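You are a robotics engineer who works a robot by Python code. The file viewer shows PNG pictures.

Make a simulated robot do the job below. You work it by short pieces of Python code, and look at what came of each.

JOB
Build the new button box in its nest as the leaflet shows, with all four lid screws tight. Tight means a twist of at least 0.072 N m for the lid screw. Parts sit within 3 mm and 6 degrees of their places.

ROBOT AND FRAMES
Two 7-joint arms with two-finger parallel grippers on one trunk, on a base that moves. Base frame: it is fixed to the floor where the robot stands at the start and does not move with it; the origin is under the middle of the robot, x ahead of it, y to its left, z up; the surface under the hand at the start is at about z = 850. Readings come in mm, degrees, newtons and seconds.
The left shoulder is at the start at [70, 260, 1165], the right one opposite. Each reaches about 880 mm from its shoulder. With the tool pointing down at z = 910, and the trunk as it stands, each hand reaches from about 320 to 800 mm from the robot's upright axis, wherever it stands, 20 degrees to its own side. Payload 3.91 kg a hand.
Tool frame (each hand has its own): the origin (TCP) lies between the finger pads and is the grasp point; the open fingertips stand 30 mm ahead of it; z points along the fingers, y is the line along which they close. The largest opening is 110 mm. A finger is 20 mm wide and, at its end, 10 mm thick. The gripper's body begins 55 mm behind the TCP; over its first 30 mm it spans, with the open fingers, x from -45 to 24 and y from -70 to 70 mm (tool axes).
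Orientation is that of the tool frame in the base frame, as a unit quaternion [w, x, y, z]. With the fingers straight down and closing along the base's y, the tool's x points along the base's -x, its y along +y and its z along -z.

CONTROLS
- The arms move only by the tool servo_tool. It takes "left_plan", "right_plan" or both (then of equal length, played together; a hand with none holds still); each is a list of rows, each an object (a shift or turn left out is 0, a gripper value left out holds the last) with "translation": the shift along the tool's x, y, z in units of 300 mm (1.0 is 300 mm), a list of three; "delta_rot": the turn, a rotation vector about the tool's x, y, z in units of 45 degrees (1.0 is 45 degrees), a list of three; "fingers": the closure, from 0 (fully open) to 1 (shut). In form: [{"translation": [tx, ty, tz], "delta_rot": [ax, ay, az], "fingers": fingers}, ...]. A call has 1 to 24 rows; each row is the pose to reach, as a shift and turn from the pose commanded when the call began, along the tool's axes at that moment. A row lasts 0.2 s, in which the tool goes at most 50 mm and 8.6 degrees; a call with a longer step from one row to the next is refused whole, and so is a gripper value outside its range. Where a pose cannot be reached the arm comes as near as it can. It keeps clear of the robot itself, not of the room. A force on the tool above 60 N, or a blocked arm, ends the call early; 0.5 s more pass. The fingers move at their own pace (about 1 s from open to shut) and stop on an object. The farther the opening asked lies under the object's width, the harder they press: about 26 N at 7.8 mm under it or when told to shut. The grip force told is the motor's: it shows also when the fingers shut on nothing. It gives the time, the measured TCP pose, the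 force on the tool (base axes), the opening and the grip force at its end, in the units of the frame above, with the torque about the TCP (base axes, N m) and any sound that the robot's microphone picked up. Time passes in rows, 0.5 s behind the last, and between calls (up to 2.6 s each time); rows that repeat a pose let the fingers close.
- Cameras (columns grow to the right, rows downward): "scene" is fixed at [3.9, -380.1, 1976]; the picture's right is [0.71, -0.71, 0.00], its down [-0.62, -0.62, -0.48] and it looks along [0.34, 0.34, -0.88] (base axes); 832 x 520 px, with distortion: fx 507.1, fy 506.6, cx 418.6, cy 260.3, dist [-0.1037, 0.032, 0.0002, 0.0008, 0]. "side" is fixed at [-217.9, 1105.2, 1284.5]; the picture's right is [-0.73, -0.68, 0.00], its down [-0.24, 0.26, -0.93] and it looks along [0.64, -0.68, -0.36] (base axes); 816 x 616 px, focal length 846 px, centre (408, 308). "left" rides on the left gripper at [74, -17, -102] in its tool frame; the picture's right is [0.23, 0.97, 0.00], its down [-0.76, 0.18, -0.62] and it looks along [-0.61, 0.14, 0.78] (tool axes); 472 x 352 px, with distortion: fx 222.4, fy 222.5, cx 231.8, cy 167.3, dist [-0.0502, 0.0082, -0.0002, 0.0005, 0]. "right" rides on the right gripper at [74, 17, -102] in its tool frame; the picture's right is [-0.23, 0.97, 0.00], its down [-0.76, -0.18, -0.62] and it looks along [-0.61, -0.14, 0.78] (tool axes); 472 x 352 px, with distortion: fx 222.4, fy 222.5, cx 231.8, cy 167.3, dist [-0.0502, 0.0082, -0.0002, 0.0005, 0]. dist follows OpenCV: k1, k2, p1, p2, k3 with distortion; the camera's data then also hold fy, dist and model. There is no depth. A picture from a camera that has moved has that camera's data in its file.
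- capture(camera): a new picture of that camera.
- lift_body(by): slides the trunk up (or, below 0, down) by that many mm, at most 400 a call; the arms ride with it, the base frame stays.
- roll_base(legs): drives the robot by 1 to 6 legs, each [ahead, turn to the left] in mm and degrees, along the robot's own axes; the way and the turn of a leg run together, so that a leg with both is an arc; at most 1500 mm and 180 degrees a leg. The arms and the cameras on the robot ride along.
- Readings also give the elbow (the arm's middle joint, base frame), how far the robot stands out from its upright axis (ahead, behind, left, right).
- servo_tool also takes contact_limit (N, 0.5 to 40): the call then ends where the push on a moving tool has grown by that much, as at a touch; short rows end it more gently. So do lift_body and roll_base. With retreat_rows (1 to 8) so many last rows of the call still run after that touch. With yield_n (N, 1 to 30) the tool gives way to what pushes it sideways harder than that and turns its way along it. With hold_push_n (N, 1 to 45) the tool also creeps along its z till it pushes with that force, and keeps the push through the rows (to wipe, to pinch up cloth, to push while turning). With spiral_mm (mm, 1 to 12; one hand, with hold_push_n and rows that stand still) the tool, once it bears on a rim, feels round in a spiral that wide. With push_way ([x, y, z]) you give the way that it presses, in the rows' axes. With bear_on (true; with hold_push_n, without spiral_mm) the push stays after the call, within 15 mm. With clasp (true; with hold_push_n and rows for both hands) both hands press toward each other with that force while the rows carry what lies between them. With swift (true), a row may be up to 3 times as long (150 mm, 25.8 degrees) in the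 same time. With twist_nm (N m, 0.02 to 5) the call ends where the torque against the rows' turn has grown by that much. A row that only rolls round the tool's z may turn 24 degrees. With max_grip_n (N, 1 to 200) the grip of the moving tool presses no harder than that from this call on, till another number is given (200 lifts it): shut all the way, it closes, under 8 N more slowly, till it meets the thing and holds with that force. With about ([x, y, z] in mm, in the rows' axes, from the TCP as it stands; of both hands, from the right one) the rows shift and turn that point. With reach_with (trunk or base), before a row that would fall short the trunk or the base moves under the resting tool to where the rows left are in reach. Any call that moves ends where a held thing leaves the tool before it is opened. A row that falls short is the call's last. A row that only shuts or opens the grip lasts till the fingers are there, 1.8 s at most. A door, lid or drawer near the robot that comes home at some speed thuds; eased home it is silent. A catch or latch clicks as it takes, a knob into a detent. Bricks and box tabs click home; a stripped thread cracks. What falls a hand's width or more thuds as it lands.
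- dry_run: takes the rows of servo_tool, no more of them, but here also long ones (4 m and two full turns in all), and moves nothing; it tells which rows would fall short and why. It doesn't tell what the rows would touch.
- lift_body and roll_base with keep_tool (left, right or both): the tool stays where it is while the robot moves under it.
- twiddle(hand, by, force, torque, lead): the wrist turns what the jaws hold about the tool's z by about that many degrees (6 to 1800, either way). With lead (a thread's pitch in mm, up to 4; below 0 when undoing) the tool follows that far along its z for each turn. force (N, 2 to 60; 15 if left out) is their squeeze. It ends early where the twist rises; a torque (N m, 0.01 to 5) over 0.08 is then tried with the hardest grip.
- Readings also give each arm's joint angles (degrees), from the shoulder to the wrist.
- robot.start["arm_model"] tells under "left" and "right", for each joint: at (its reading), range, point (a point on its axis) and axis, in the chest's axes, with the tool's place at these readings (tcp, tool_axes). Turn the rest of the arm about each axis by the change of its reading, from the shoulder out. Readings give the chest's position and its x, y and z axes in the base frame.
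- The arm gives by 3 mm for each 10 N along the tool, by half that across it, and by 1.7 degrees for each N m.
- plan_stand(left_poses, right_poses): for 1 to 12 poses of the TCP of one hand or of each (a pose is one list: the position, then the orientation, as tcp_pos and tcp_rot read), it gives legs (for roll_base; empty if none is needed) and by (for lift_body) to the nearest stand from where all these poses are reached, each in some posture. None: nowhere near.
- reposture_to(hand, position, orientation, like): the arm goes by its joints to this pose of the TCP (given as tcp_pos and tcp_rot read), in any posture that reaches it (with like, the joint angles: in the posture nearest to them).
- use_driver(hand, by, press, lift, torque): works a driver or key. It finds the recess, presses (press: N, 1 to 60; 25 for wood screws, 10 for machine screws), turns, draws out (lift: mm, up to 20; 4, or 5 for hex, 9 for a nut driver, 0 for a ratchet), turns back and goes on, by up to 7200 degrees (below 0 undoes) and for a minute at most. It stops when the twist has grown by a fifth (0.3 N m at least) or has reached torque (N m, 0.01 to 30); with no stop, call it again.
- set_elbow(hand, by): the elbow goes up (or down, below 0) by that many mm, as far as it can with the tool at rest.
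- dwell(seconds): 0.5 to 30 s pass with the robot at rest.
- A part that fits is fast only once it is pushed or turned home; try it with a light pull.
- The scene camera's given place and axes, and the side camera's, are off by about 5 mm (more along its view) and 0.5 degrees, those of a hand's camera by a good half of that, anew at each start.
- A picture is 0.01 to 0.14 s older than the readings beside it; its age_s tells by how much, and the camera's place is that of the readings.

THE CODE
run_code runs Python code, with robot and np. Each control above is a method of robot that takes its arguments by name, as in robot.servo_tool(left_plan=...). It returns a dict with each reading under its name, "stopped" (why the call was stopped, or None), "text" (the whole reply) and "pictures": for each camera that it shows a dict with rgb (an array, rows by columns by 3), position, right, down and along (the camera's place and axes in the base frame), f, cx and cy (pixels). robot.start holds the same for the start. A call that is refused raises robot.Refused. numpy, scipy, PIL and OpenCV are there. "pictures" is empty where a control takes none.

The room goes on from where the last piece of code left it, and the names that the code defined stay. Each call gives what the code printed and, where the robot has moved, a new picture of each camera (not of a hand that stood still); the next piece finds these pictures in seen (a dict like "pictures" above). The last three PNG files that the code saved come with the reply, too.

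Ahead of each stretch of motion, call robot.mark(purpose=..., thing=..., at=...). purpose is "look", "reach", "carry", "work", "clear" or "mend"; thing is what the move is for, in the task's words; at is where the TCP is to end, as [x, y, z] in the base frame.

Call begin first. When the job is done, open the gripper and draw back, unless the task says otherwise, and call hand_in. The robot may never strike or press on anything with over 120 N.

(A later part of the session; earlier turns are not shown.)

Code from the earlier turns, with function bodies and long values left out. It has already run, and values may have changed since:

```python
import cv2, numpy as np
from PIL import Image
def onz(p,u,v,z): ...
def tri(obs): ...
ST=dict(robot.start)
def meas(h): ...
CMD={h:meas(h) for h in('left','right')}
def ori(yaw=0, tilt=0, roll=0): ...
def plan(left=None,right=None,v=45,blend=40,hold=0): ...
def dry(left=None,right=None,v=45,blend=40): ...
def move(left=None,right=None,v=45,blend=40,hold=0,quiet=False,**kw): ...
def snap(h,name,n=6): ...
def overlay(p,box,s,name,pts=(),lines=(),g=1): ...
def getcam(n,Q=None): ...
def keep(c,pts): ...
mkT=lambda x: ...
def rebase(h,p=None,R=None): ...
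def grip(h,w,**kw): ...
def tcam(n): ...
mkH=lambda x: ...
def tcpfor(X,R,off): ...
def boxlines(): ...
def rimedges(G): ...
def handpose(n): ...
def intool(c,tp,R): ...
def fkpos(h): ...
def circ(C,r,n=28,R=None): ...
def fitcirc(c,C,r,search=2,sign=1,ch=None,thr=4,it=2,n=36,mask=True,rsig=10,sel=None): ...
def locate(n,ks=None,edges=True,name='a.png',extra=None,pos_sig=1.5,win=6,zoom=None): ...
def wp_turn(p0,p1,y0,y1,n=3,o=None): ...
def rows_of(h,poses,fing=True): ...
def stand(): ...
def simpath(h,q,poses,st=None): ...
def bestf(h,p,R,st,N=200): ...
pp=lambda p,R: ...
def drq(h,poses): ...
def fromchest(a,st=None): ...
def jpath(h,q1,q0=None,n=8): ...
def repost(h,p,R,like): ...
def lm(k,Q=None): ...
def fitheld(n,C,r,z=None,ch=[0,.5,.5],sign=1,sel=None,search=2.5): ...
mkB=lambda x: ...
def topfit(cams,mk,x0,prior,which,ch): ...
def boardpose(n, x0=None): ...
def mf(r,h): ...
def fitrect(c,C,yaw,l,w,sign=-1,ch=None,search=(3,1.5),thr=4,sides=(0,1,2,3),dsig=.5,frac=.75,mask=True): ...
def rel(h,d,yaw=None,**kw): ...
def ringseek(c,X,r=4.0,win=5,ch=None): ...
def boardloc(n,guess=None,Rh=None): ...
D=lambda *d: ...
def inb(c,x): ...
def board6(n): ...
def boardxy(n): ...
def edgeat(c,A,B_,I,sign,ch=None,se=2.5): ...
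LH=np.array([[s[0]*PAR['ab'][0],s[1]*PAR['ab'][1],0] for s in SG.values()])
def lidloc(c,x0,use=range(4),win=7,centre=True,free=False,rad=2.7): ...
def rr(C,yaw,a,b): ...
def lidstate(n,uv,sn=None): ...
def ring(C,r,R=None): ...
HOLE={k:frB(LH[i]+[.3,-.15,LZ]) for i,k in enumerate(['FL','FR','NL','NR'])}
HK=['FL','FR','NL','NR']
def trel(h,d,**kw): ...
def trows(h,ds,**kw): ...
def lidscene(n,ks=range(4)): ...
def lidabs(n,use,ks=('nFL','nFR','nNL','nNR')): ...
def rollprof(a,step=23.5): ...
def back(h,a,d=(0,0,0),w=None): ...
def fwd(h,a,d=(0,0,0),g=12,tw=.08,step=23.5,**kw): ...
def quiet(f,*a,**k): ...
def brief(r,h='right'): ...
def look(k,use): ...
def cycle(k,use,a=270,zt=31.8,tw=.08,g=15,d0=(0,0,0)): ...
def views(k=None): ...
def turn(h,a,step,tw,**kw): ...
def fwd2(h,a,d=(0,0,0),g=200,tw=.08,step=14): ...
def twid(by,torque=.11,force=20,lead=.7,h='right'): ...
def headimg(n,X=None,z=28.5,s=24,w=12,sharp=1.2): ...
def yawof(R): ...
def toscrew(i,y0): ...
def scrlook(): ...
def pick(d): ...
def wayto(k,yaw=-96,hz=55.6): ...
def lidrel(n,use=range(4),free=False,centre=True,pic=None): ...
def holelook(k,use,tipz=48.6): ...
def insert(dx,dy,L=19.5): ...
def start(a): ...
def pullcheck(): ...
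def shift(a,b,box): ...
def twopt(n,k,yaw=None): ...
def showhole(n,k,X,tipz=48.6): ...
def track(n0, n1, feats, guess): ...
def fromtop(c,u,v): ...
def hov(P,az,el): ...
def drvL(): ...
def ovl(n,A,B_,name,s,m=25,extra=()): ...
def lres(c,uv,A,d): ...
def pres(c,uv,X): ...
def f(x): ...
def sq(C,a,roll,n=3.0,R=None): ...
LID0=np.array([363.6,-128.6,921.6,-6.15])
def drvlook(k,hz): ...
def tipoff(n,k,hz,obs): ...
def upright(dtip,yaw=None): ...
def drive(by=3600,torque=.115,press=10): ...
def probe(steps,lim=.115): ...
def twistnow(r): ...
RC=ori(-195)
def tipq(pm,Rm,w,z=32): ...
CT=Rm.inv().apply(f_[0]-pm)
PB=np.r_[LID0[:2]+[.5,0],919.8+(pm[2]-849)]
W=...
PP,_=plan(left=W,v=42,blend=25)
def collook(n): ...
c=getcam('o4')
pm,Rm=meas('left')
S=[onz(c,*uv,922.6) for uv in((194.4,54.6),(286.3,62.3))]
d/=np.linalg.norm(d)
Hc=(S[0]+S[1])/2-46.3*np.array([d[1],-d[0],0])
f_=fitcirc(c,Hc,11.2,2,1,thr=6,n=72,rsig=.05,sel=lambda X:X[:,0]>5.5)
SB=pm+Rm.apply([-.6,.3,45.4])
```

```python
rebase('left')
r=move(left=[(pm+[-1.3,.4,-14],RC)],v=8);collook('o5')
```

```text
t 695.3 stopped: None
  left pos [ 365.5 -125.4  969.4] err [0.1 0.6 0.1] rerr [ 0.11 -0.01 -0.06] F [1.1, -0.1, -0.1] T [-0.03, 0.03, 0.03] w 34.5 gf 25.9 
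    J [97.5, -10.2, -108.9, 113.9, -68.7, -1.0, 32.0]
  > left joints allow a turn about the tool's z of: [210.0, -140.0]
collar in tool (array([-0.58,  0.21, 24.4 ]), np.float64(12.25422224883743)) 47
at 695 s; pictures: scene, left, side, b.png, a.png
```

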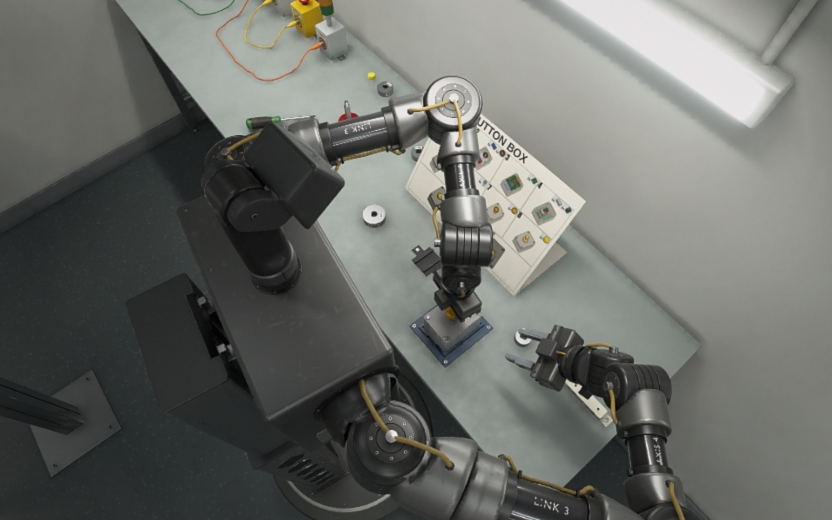

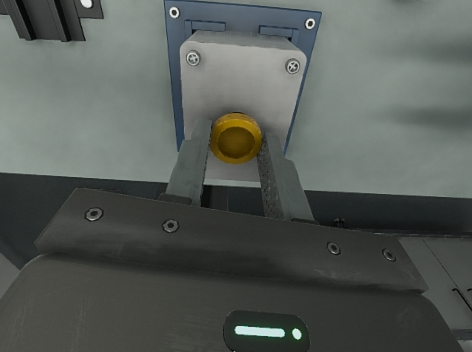

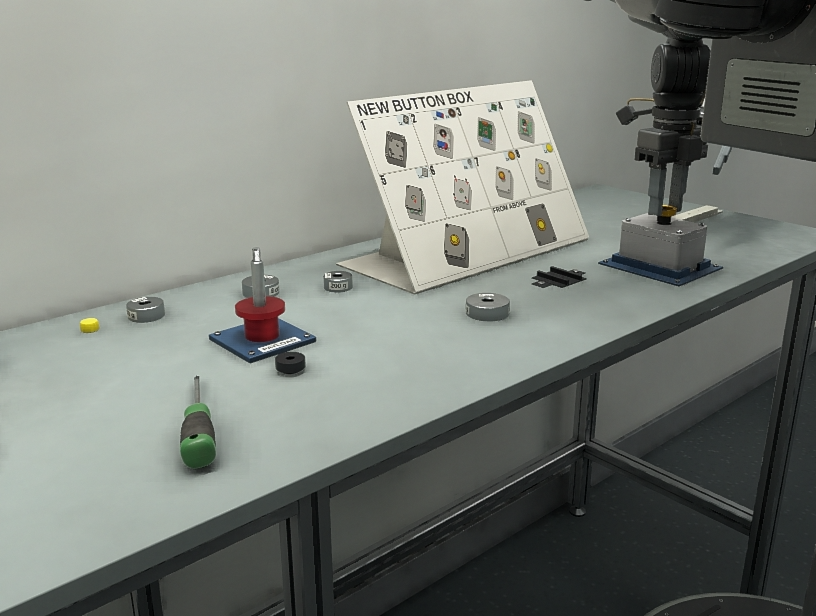

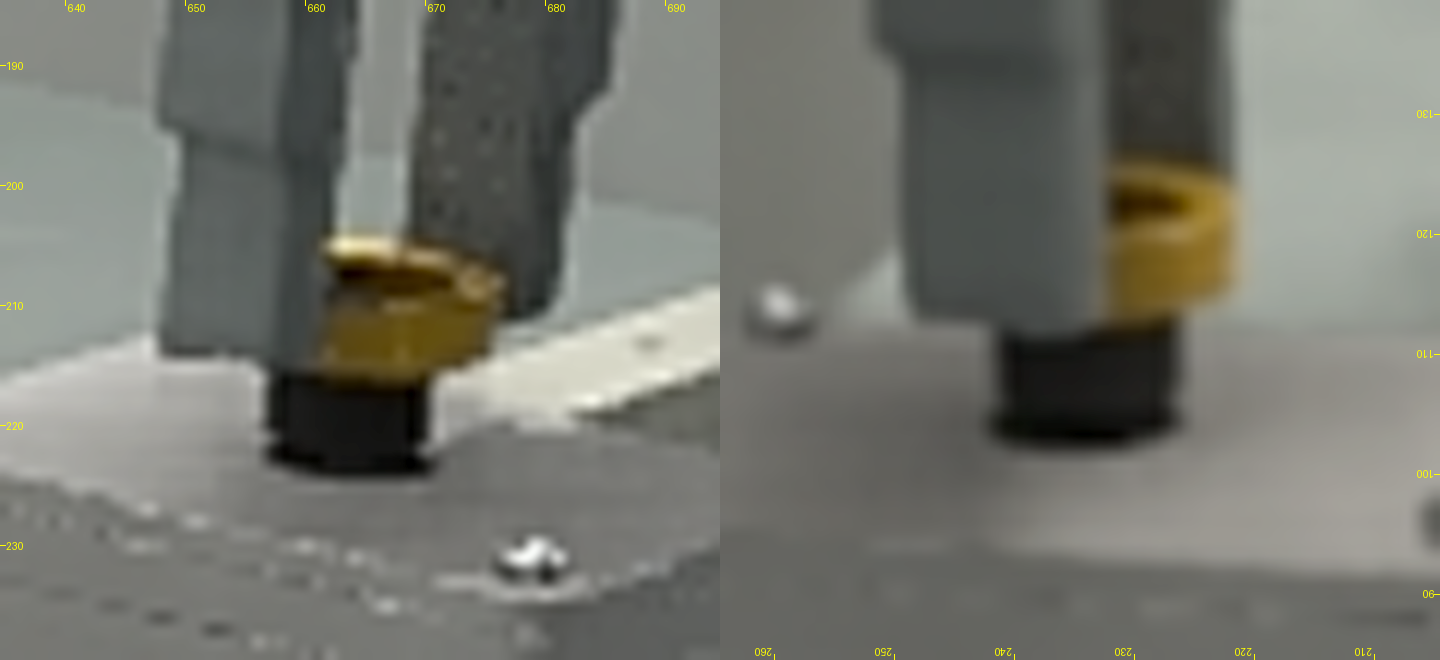

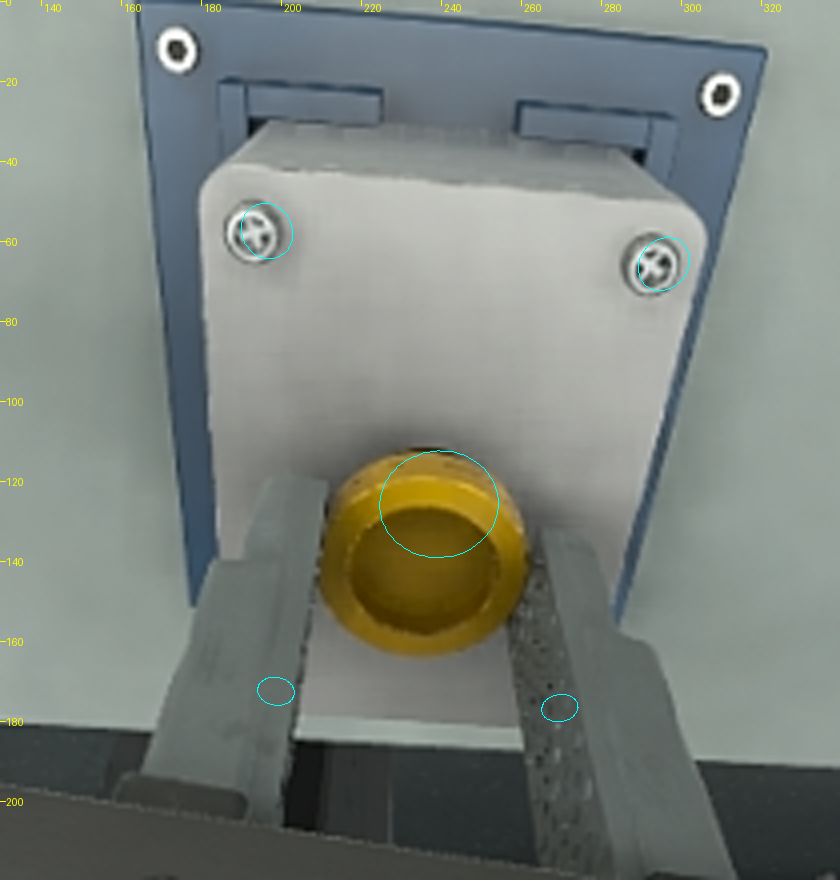

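```python
r=trows('left',[(0,0,z) for z in(2,4,6,8,10,12,14,15.5,17,18.5)],contact_limit=5)
collook('o6')
```

```text
t 697.9 stopped: stopped in row 10 (left hand): the force on the tool changed by as much as was asked; the commanded pose now lies on the row's line, as far along as the tool got
  left pos [ 364.6 -128.1  953.2] err [-0.8 -2.1  2.4] rerr [ 0.01  0.11 -0.06] F [-0.6, 0.5, 0.3] T [-0.06, 0.05, 0.01] w 34.5 gf 26.2 
    J [95.5, -10.6, -110.4, 112.6, -68.2, -2.9, 30.9]
  > left joints allow a turn about the tool's z of: [210.0, -140.0]
  > heard: snap
  > stopped in row 10 (left hand): the force on the tool changed by as much as was asked; the commanded pose now lies on the row's line, as far along as the tool got
collar in tool (array([-0.56,  0.2 , 24.4 ]), np.float64(12.227748994395055)) 46
at 698 s; pictures: scene, left, side, b.png, a.png
```

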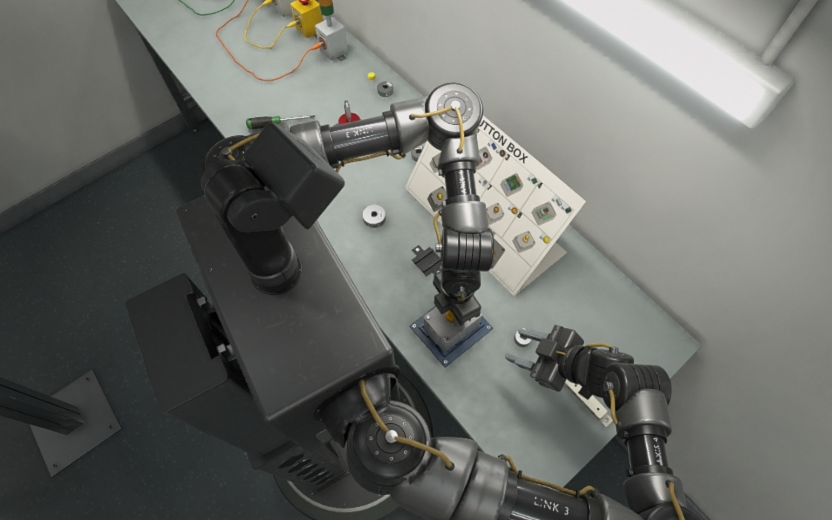

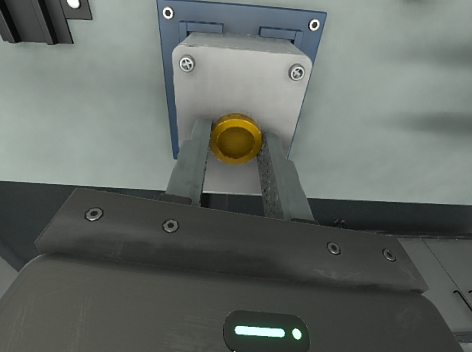

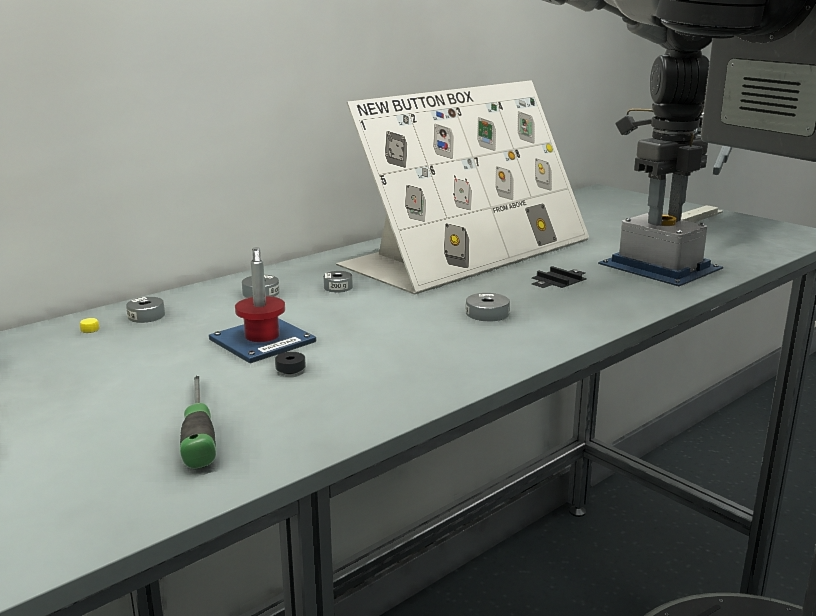

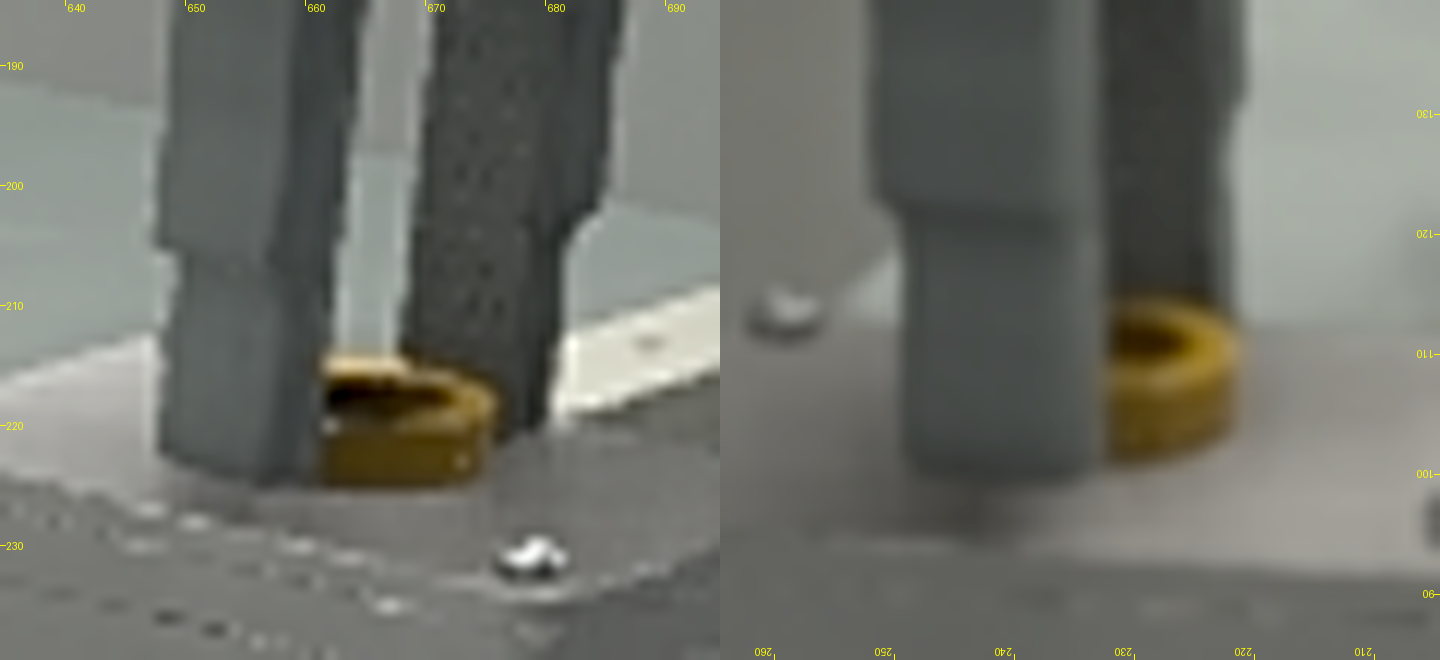

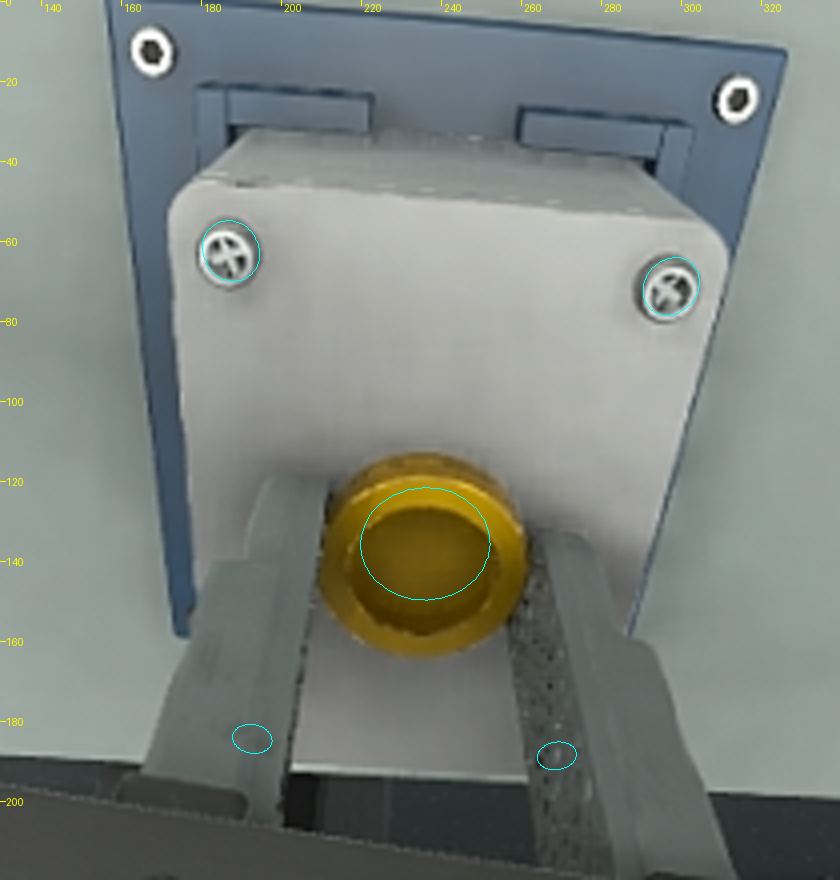

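```python
robot.mark(purpose='work',thing='collar',at=meas('left')[0].tolist())
r=quiet(trows,'left',[(0,0,2),(0,0,3.5),(0,0,4),(0,0,1),(0,0,-2.2)]);brief(r,'left');print(meas('left')[0])
quiet(snap,'left','o7',10)
for bx in((172,48,202,78),(282,58,312,88),(155,2,180,25),(302,12,326,36)):
    try: print(bx,shift('o6','o7',bx))
    except Exception as e_: print(bx,'nofit')
```

```text
t 699.3 F [-1.6, -1.1, -3.5] T [-0.13, 0.15, 0.06] w 34.5 gf 25.9 j7 30.9 j1 95.6  []
[ 365.5 -126.6  955.7]
(172, 48, 202, 78) [-0.01  0.01]
(282, 58, 312, 88) [-0.06 -0.08]
(155, 2, 180, 25) [ 0.75 -0.01]
(302, 12, 326, 36) [-0.47  0.21]
at 699 s; pictures: scene, side
```

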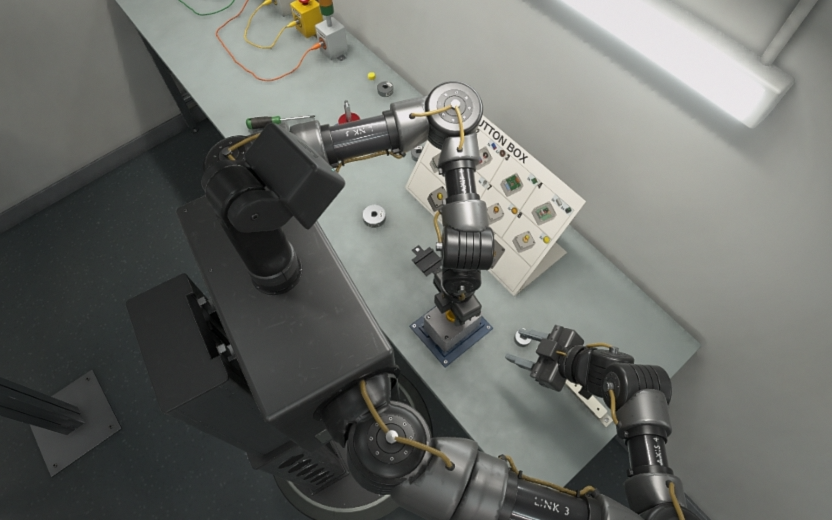

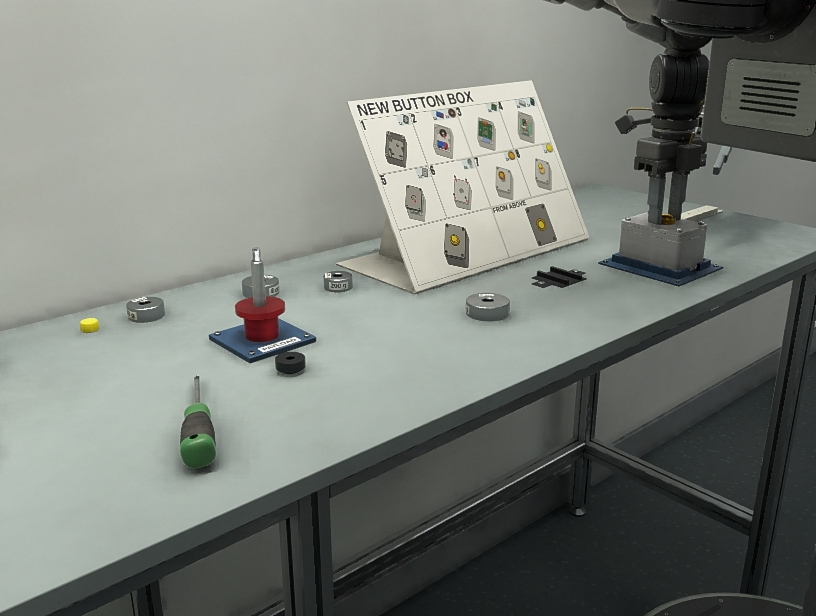

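```python
s=getcam('sL');e=getcam('eL')
a=overlay(s,(360,64,384,88),28,None,g=1)
ct=tcam('o6');b=overlay(ct,(206,108,266,168),11,None,lines=[ring(np.array([-.58,.2,24.4]),12.2),ring(np.array([-.58,.2,24.4+5.5]),12.2)],g=.7)
Image.fromarray(np.hstack([a[:660],b])).save('a.png')
```

```text
at 699 s; pictures: a.png
```

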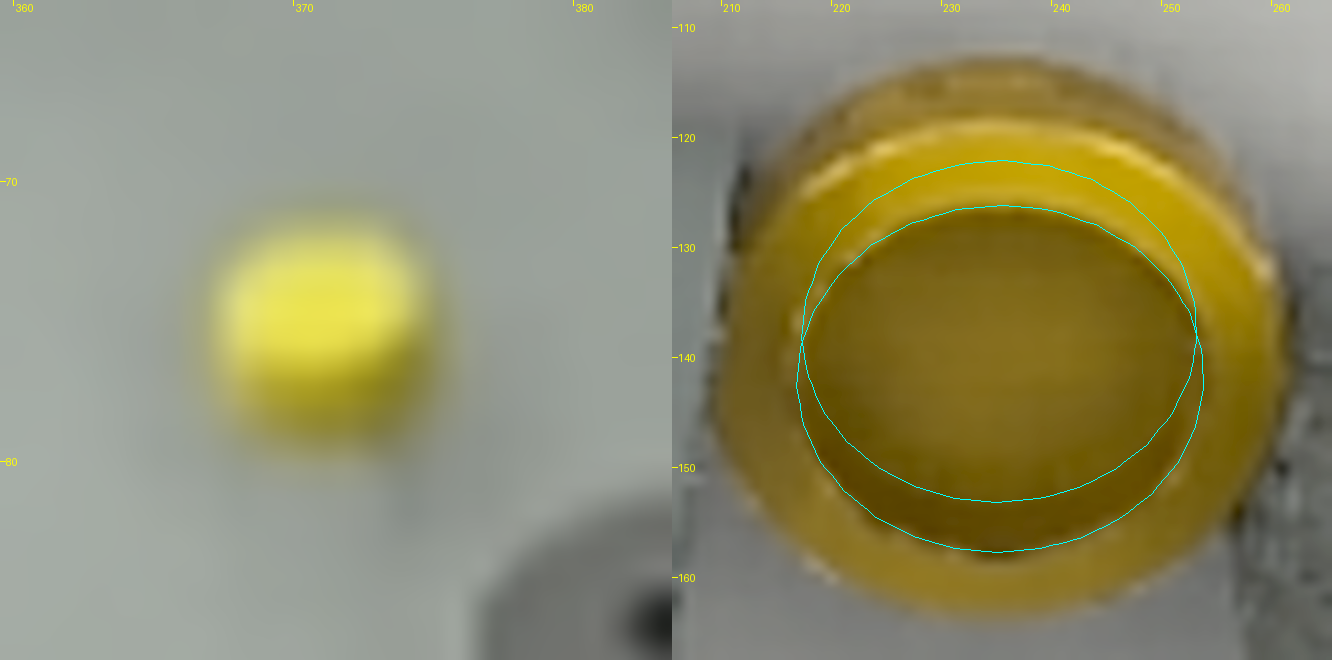

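```python
X,res=tri([(s,370.9,74.2),(e,88.3,320.3)]);print(X,res)
CAP=X.copy()
a=overlay(e,(74,311,104,339),24,None,lines=[ring(CAP,11.6),ring(np.r_[CAP[:2],CAP[2]-13],11.6)]);b=overlay(e,(74,311,104,339),24,None)
Image.fromarray(np.hstack([a,b])).save('a.png')
for t in(18,22,26,30,34):
    Rk=ori(33,t);Pk=np.r_[CAP[:2],858]-Rk.apply([0,0,30])
    print(t,Pk.round(),drq('left',[([404,-49,1001],RC),([465,70,975],ori(-150)),([480,200,955],ori(-100)),([520,350,1000],ori(-30,10)),([680,540,1040],ori(33,t)),(Pk+[0,0,50],Rk),(Pk,Rk)]))
```

```text
[800.58 624.75 858.96] [0.92, 0.92]
18 [793. 620. 887.] left hand would fall short: row 6, 7 (row 6: joint 3 at its end (1 is at the shoulder); short by 17.0 mm and 0.0 degrees; the last pose is in reach with the trunk moved by -100.0 mm; with reach_with the robot looks for a place from which the rows are in reach)
22 [791. 619. 886.] left hand would fall short: row 7 (row 7: joint 3 at its end (1 is at the shoulder); short by 40.0 mm and 0.0 degrees; the last pose is in reach with the trunk moved by -50.0 mm; with reach_with the robot looks for a place from which the rows are in reach)
26 [790. 618. 885.] every row is in reach
30 [788. 617. 884.] every row is in reach
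34 [787. 616. 883.] every row is in reach
at 699 s; pictures: scene, side, a.png
```

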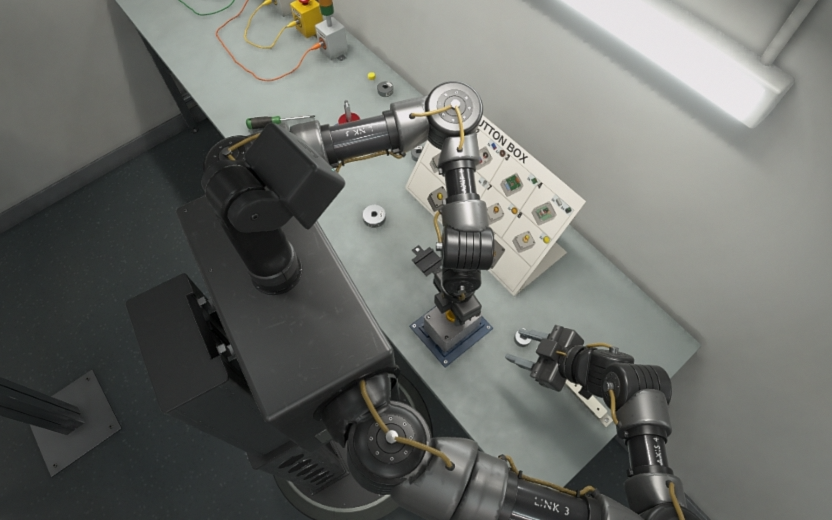

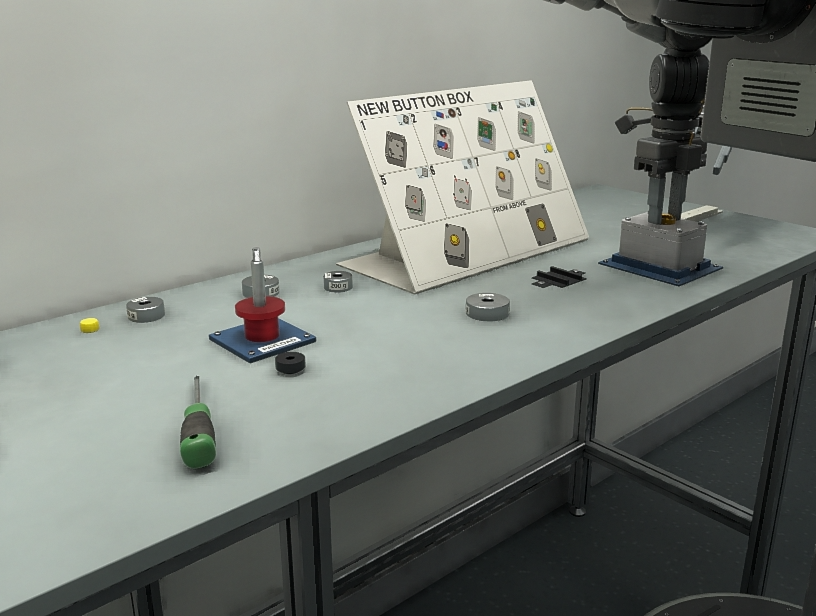

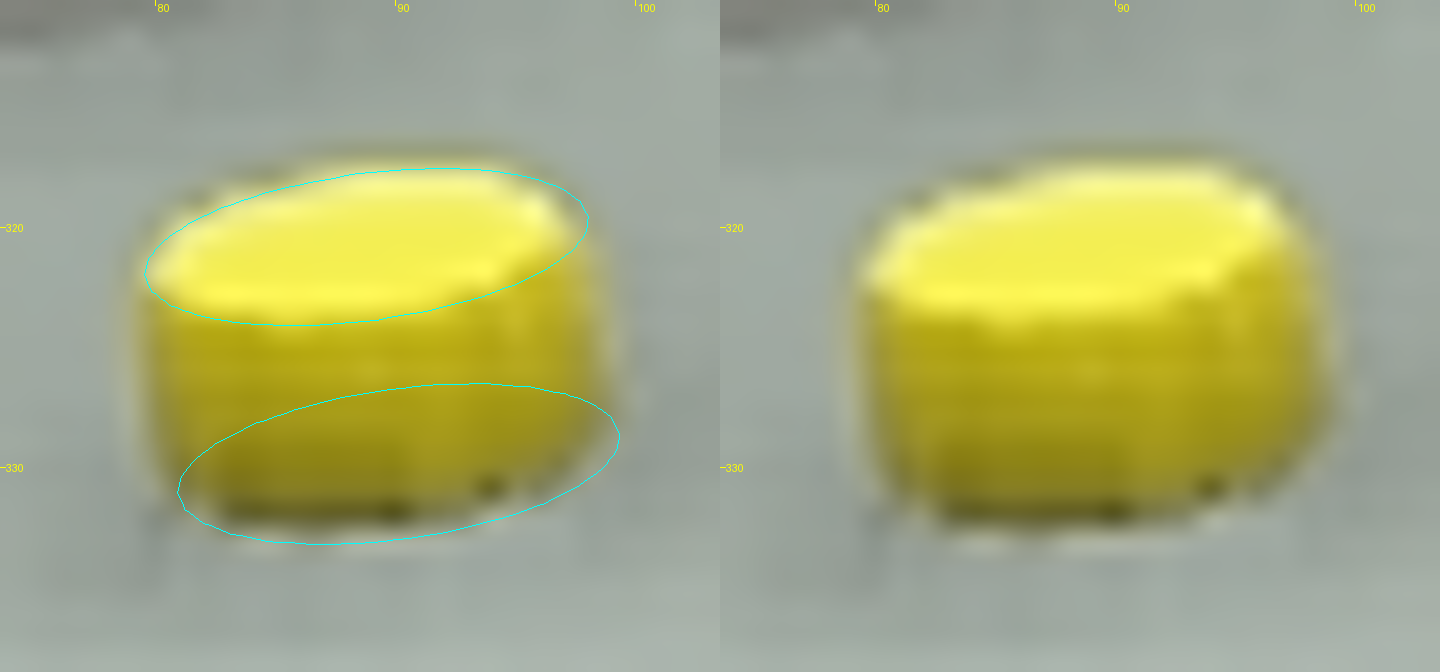

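```python
for nm,uv,z in (('wall1',(352,38),849),('wall2',(440,104),849),('towerbox',(330,58),849),('towerbox2',(347,52),849),('w1',(385.5,87),866),('w2',(413,121),868),('w3',(419,151),868),('cap',(370.9,74.2),861.5)): print(nm,onz(s,*uv,z).round())
print(onz(e,88.3,320.3,861.5))
CAP=np.array([796,626,861.5]);TK=28
RK=ori(-147,-TK)
# cap centre line 1.5 mm ahead of the low corner (tool x=-10,z=30), corner 6.3 over the bench
def cappose(Ctop,R,ahead=1.5,depth=6.2):
    f=R.apply([0,0,1]);f[2]=0;f/=np.linalg.norm(f);return Ctop-f*ahead-[0,0,depth]-R.apply([-10,0,30.5])
PK=cappose(CAP,RK);print(PK)
p0=meas('left')[0]
WK=[(p0+[0,0,32],RC,48),([404,-49,998],RC,46),([468,70,978],ori(-190),44),([490,200,968],ori(-178,-4),44),([570,350,1015],ori(-160,-14),44),([705,515,1025],ori(-148,-26),44),(PK+[-6,-6,62],RK,44),(PK+[0,0,30],RK,44)]
q=simpath('left',ST['left_joint angles'],WK+[(PK,RK)]);dry(left=WK+[(PK,RK,40)],v=42,blend=30)
for yb in(-195,-225,-255):
    RB=ori(yb,-TK);PBk=cappose(np.array([364.4,-126.6,919.8+9.5+6.5]),RB)
    WB=[(PK+[-6,-6,62],RK),([705,515,1025],RK),([570,350,1010],ori(-165,-TK)),([500,200,985],ori((yb-165)/2-5,-TK)),([450,50,990],ori(yb+8,-TK)),(PBk+[12,40,42],RB),(PBk+[0,0,30],RB),(PBk,RB)]
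    print(yb)
    if q is not None: simpath('left',q,WB)
    print(drq('left',WK+[(PK,RK)]+WB))
```

```text
wall1 [883. 811. 849.]
wall2 [865. 385. 849.]
towerbox [766. 787. 849.]
towerbox2 [824. 769. 849.]
w1 [787. 543. 866.]
w2 [745. 381. 868.]
w3 [677. 288. 868.]
cap [798. 621. 862.]
[796.56 627.26 861.5 ]
[790.14 622.19 886.92]
   [ 366. -127.  988.] [  99.  -10. -107.  115.  -70.    1.   33.] clear [15.]
   [404 -49 998] [ 101.    4. -108.  126.  -69.   -1.   29.] clear [37.]
   [468  70 978] [ 100.   26. -115.  130.  -68.   -6.   15.] clear [73.]
   [490 200 968] [ 101.   48. -121.  135.  -69.  -14.    9.] clear [105.]
   [ 570  350 1015] [ 113.   71. -122.  123.  -76.  -13.   -6.] clear [130.]
   [ 705  515 1025] [ 111.   73. -123.   84.  -63.  -14.  -34.] clear [131.]
   [784. 616. 949.] [  87.   57. -127.   37.  -40.   12.  -47.] clear [116.]
   [790. 622. 917.] [  78.   51. -128.   23.  -34.   20.  -45.] clear [109.]
   [790. 622. 887.] [  70.   45. -136.   11.  -25.   30.  -34.] clear [102.]
26 rows: every row is in reach
-195
  fail toward [784.14 616.19 948.92] 4 4 [ 74.  48. -83.   5. -51.   1. -84.]
left hand would fall short: row 13, 14, 15, 16, 17 (row 13: joint 3, 4 at its end (1 is at the shoulder); short by 53.0 mm and 6.0 degrees; the last pose is in reach with the trunk moved by 100.0 mm; with reach_with the robot looks for a place from which the rows are in reach)
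-225
  fail toward [784.14 616.19 948.92] 4 4 [ 74.  48. -83.   5. -51.   1. -84.]
left hand would fall short: row 13, 14, 15, 16, 17 (row 13: joint 3, 4 at its end (1 is at the shoulder); short by 43.0 mm and 9.0 degrees; another posture of the arm reaches the last pose; with reach_with the robot looks for a place from which the rows are in reach)
-255
  fail toward [784.14 616.19 948.92] 4 4 [ 74.  48. -83.   5. -51.   1. -84.]
left hand would fall short: row 14 (row 14: joint 3, 4 at its end (1 is at the shoulder); short by 140.0 mm and 28.0 degrees; another posture of the arm reaches the last pose; with reach_with the robot looks for a place from which the rows are in reach)
at 699 s; pictures: scene, side
```

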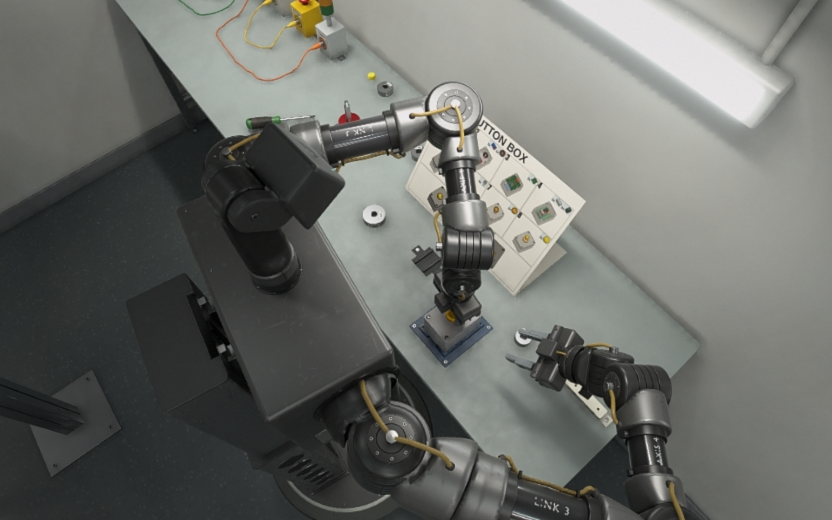

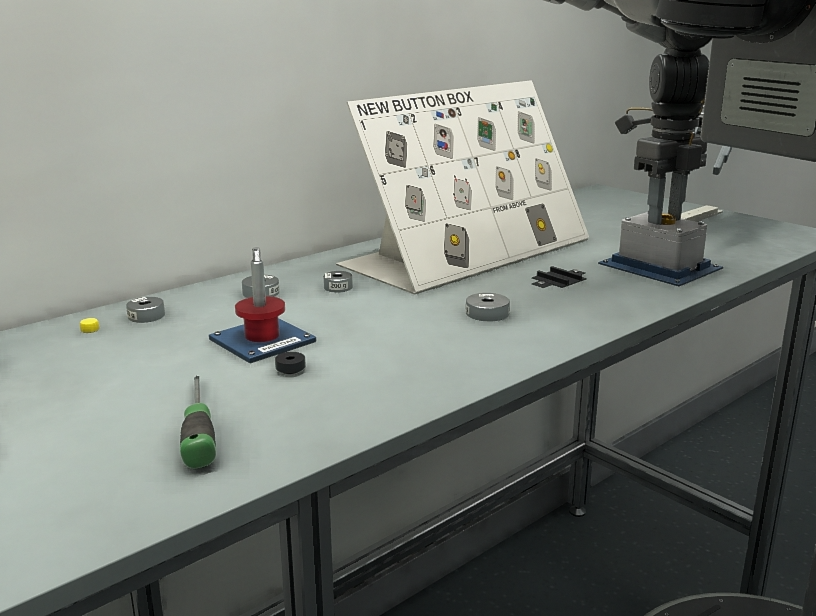

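```python
CAP=np.array([797,625,861.5]);TK=38;RK=ori(-147,-TK);PK=cappose(CAP,RK,ahead=.7);print(PK)
WK=[(p0+[0,0,32],RC,48),([404,-49,998],RC,46),([468,70,978],ori(-190),44),([495,200,965],ori(-180,-2),44),([580,350,1005],ori(-163,-16),44),([705,515,1020],ori(-149,-33),44),(PK+[-6,-6,62],RK,44),(PK+[0,0,30],RK,44)]
q=simpath('left',ST['left_joint angles'],WK+[(PK,RK)]);dry(left=WK+[(PK,RK,40)],v=42,blend=30)
for yb in(-275,-290,-305):
    RB=ori(yb,-TK);PBk=cappose(np.array([364.4,-126.6,919.8+9.5+6.5]),RB,ahead=.7)
    WB=[(PK+[-6,-6,62],RK),([705,515,1020],ori(-160,-30)),([580,350,1005],ori(-195,-15)),([495,200,970],ori(-230,-12)),([440,50,985],ori(yb+25,-24)),(PBk+[12,40,42],RB),(PBk+[0,0,30],RB),(PBk,RB)]
    print(yb)
    if q is not None: simpath('left',q,WB)
    print(drq('left',WK+[(PK,RK)]+WB))
```

```text
[787.27 618.68 885.49]
   [ 366. -127.  988.] [  99.  -10. -107.  115.  -70.    1.   33.] clear [15.]
   [404 -49 998] [ 101.    4. -108.  126.  -69.   -1.   29.] clear [37.]
   [468  70 978] [ 100.   26. -115.  130.  -68.   -6.   15.] clear [73.]
   [495 200 965] [ 101.   49. -121.  132.  -69.  -11.    4.] clear [106.]
   [ 580  350 1005] [ 111.   71. -122.  122.  -73.  -17.  -10.] clear [130.]
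   [ 705  515 1020] [ 109.   76. -123.   90.  -58.  -24.  -34.] clear [133.]
   [781. 613. 947.] [  90.   64. -127.   54.  -32.   -7.  -43.] clear [124.]
   [787. 619. 915.] [  83.   60. -127.   47.  -27.   -3.  -42.] clear [120.]
   [787. 619. 885.] [  77.   58. -126.   41.  -23.   -0.  -40.] clear [117.]
25 rows: every row is in reach
-275
   [781. 613. 947.] [  90.   64. -127.   54.  -32.   -7.  -43.] clear [124.]
   [ 705  515 1020] [ 112.   78. -125.   88.  -55.  -16.  -48.] clear [134.]
   [ 580  350 1005] [ 114.   76. -125.  120.  -66.  -10.  -50.] clear [133.]
   [495 200 970] [ 104.   56. -125.  136.  -58.  -19.  -53.] clear [115.]
  fail toward [440, 50, 985] 6 10 [ 113.   38. -144.  141.  -35.  -27.  -53.]
every row is in reach
-290
   [781. 613. 947.] [  90.   64. -127.   54.  -32.   -7.  -43.] clear [124.]
   [ 705  515 1020] [ 112.   78. -125.   88.  -55.  -16.  -48.] clear [134.]
   [ 580  350 1005] [ 114.   76. -125.  120.  -66.  -10.  -50.] clear [133.]
   [495 200 970] [ 104.   56. -125.  136.  -58.  -19.  -53.] clear [115.]
   [440  50 985] [  97.   39. -116.  140.  -48.  -23.  -71.] clear [93.]
   [ 380.  -76. 1002.] [  89.   27. -108.  133.  -38.  -16.  -91.] clear [75.]
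   [ 368. -116.  990.] [  87.   20. -108.  129.  -38.  -18.  -89.] clear [64.]
   [ 368. -116.  960.] [  83.   20. -109.  126.  -36.  -20.  -94.] clear [64.]
every row is in reach
-305
   [781. 613. 947.] [  90.   64. -127.   54.  -32.   -7.  -43.] clear [124.]
   [ 705  515 1020] [ 112.   78. -125.   88.  -55.  -16.  -48.] clear [134.]
   [ 580  350 1005] [ 114.   76. -125.  120.  -66.  -10.  -50.] clear [133.]
   [495 200 970] [ 104.   56. -125.  136.  -58.  -19.  -53.] clear [115.]
   [440  50 985] [  97.   41. -116.  136.  -47.  -13.  -89.] clear [95.]
   [ 383.  -77. 1002.] [  90.   26. -109.  127.  -38.   -1. -105.] clear [73.]
   [ 371. -117.  990.] [  88.   19. -108.  123.  -37.   -4. -103.] clear [63.]
   [ 371. -117.  960.] [  85.   19. -110.  120.  -36.   -5. -108.] clear [62.]
every row is in reach
at 699 s; pictures: scene, side
```

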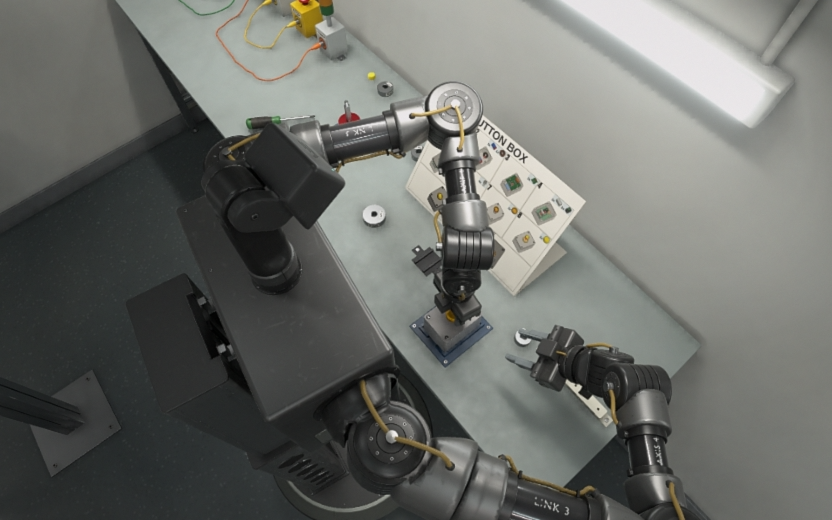

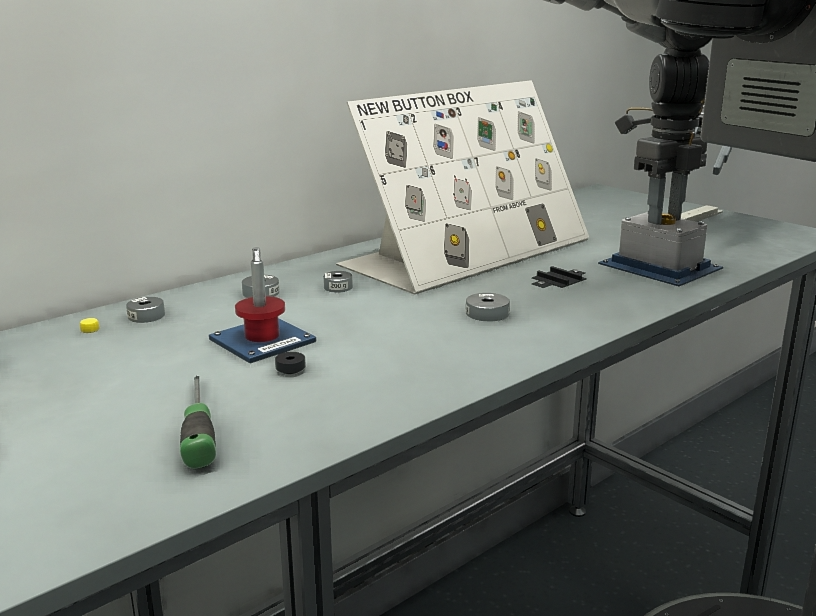

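```python
def handpts(w=46):
    g=lambda xs,ys,zs:np.array(np.meshgrid(xs,ys,zs)).reshape(3,-1).T
    L=np.linspace
    return np.vstack([g([-10,10],[-w/2-10,-w/2,w/2,w/2+10],L(-55,31,8)),g(L(-47,30,6),L(-72,72,9),L(-115,-55,5)),g([55,74,100],[-40,-17,8],[-130,-102,-80]),g(L(-55,55,5),L(-55,55,5),L(-245,-120,6))])
a_,b_,c_,d_=map(np.array,((531,-185,849),(679,-196,1113),(570,235,849),(720,224,1120)))
LEAF=np.array([(a_*(1-u)+b_*u)*(1-v)+(c_*(1-u)+d_*u)*v for u in np.linspace(0,1,25) for v in np.linspace(0,1,35)])
PIN=np.array([(600,497,z) for z in range(850,976,5)])
from scipy.spatial import cKDTree
def clearance(PP):
    H_=handpts();out=[]
    for p_,R_,o_ in PP:
        X=p_+R_.apply(H_);t=cKDTree(X);out.append([t.query(PIN)[0].min(),t.query(LEAF)[0].min(),(865+(X[:,1]-385)*.042-X[:,0]).min(),X[:,2].min()-849])
    out=np.array(out);print('pin,leaflet,wall,table',out.min(0).round(),out.argmin(0))
PP,_=plan(left=WK+[(PK,RK,40)],v=20,blend=30);clearance(PP['left'])
```

```text
pin,leaflet,wall,table [46. 64. 46.  6.] [34 24 49 50]
at 699 s; pictures: none, as the robot has not moved
```

```python
robot.mark(purpose='clear',thing='collar',at=(p0+[0,0,30]).tolist())
r=quiet(trows,'left',[(0,0,2),(0,0,3.3),(0,0,2.8),(0,0,2.6,0,48),(0,0,-8,0,48),(0,0,-24,0,48)]);brief(r,'left')
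quiet(snap,'left','o8',10);quiet(snap,'side','eo8',10);quiet(snap,'right','ro8',10)
robot.mark(purpose='reach',thing='yellow cap',at=PK.tolist())
WK[0]=(p0+[8,16,38],RC,48)
PP,_=plan(left=WK,v=43,blend=30);print(len(PP['left']))
r=move(left=WK,v=43,blend=30)
quiet(snap,'left','p0',10);quiet(snap,'side','ep0',10);quiet(snap,'scene','sp0',6)
c=getcam('p0');overlay(c,(170,50,300,170),7,'a.png',lines=[ring(CAP,11.8)],g=.9)
a=overlay(getcam('ep0'),(635,185,695,240),12,None,g=.8);quiet(snap,'right','rp0',12);b=overlay(getcam('rp0'),(205,85,265,140),12,None,g=.8)[::-1,::-1];Image.fromarray(np.hstack([a,b])).save('b.png')
```

```text
t 701.0 F [-0.7, 0.2, 0.5] T [0.02, 0.0, 0.01] w 48.4 gf 0.0 j7 32.3 j1 98.4  []
24
t 706.5 stopped: None
  left pos [783.1 621.3 920.8] err [-4.17  2.62  5.31] rerr [ 0.28 -0.03  0.15] F [-0.2, 0.3, -0.1] T [0.02, 0.01, 0.0] w 45.0 gf 0.1 
    J [82.9, 61.7, -124.1, 48.1, -28.3, -4.4, -43.5]
  > left joints allow a turn about the tool's z of: [140.0, -360.0]
at 706 s; pictures: scene, left, side, a.png, b.png
```

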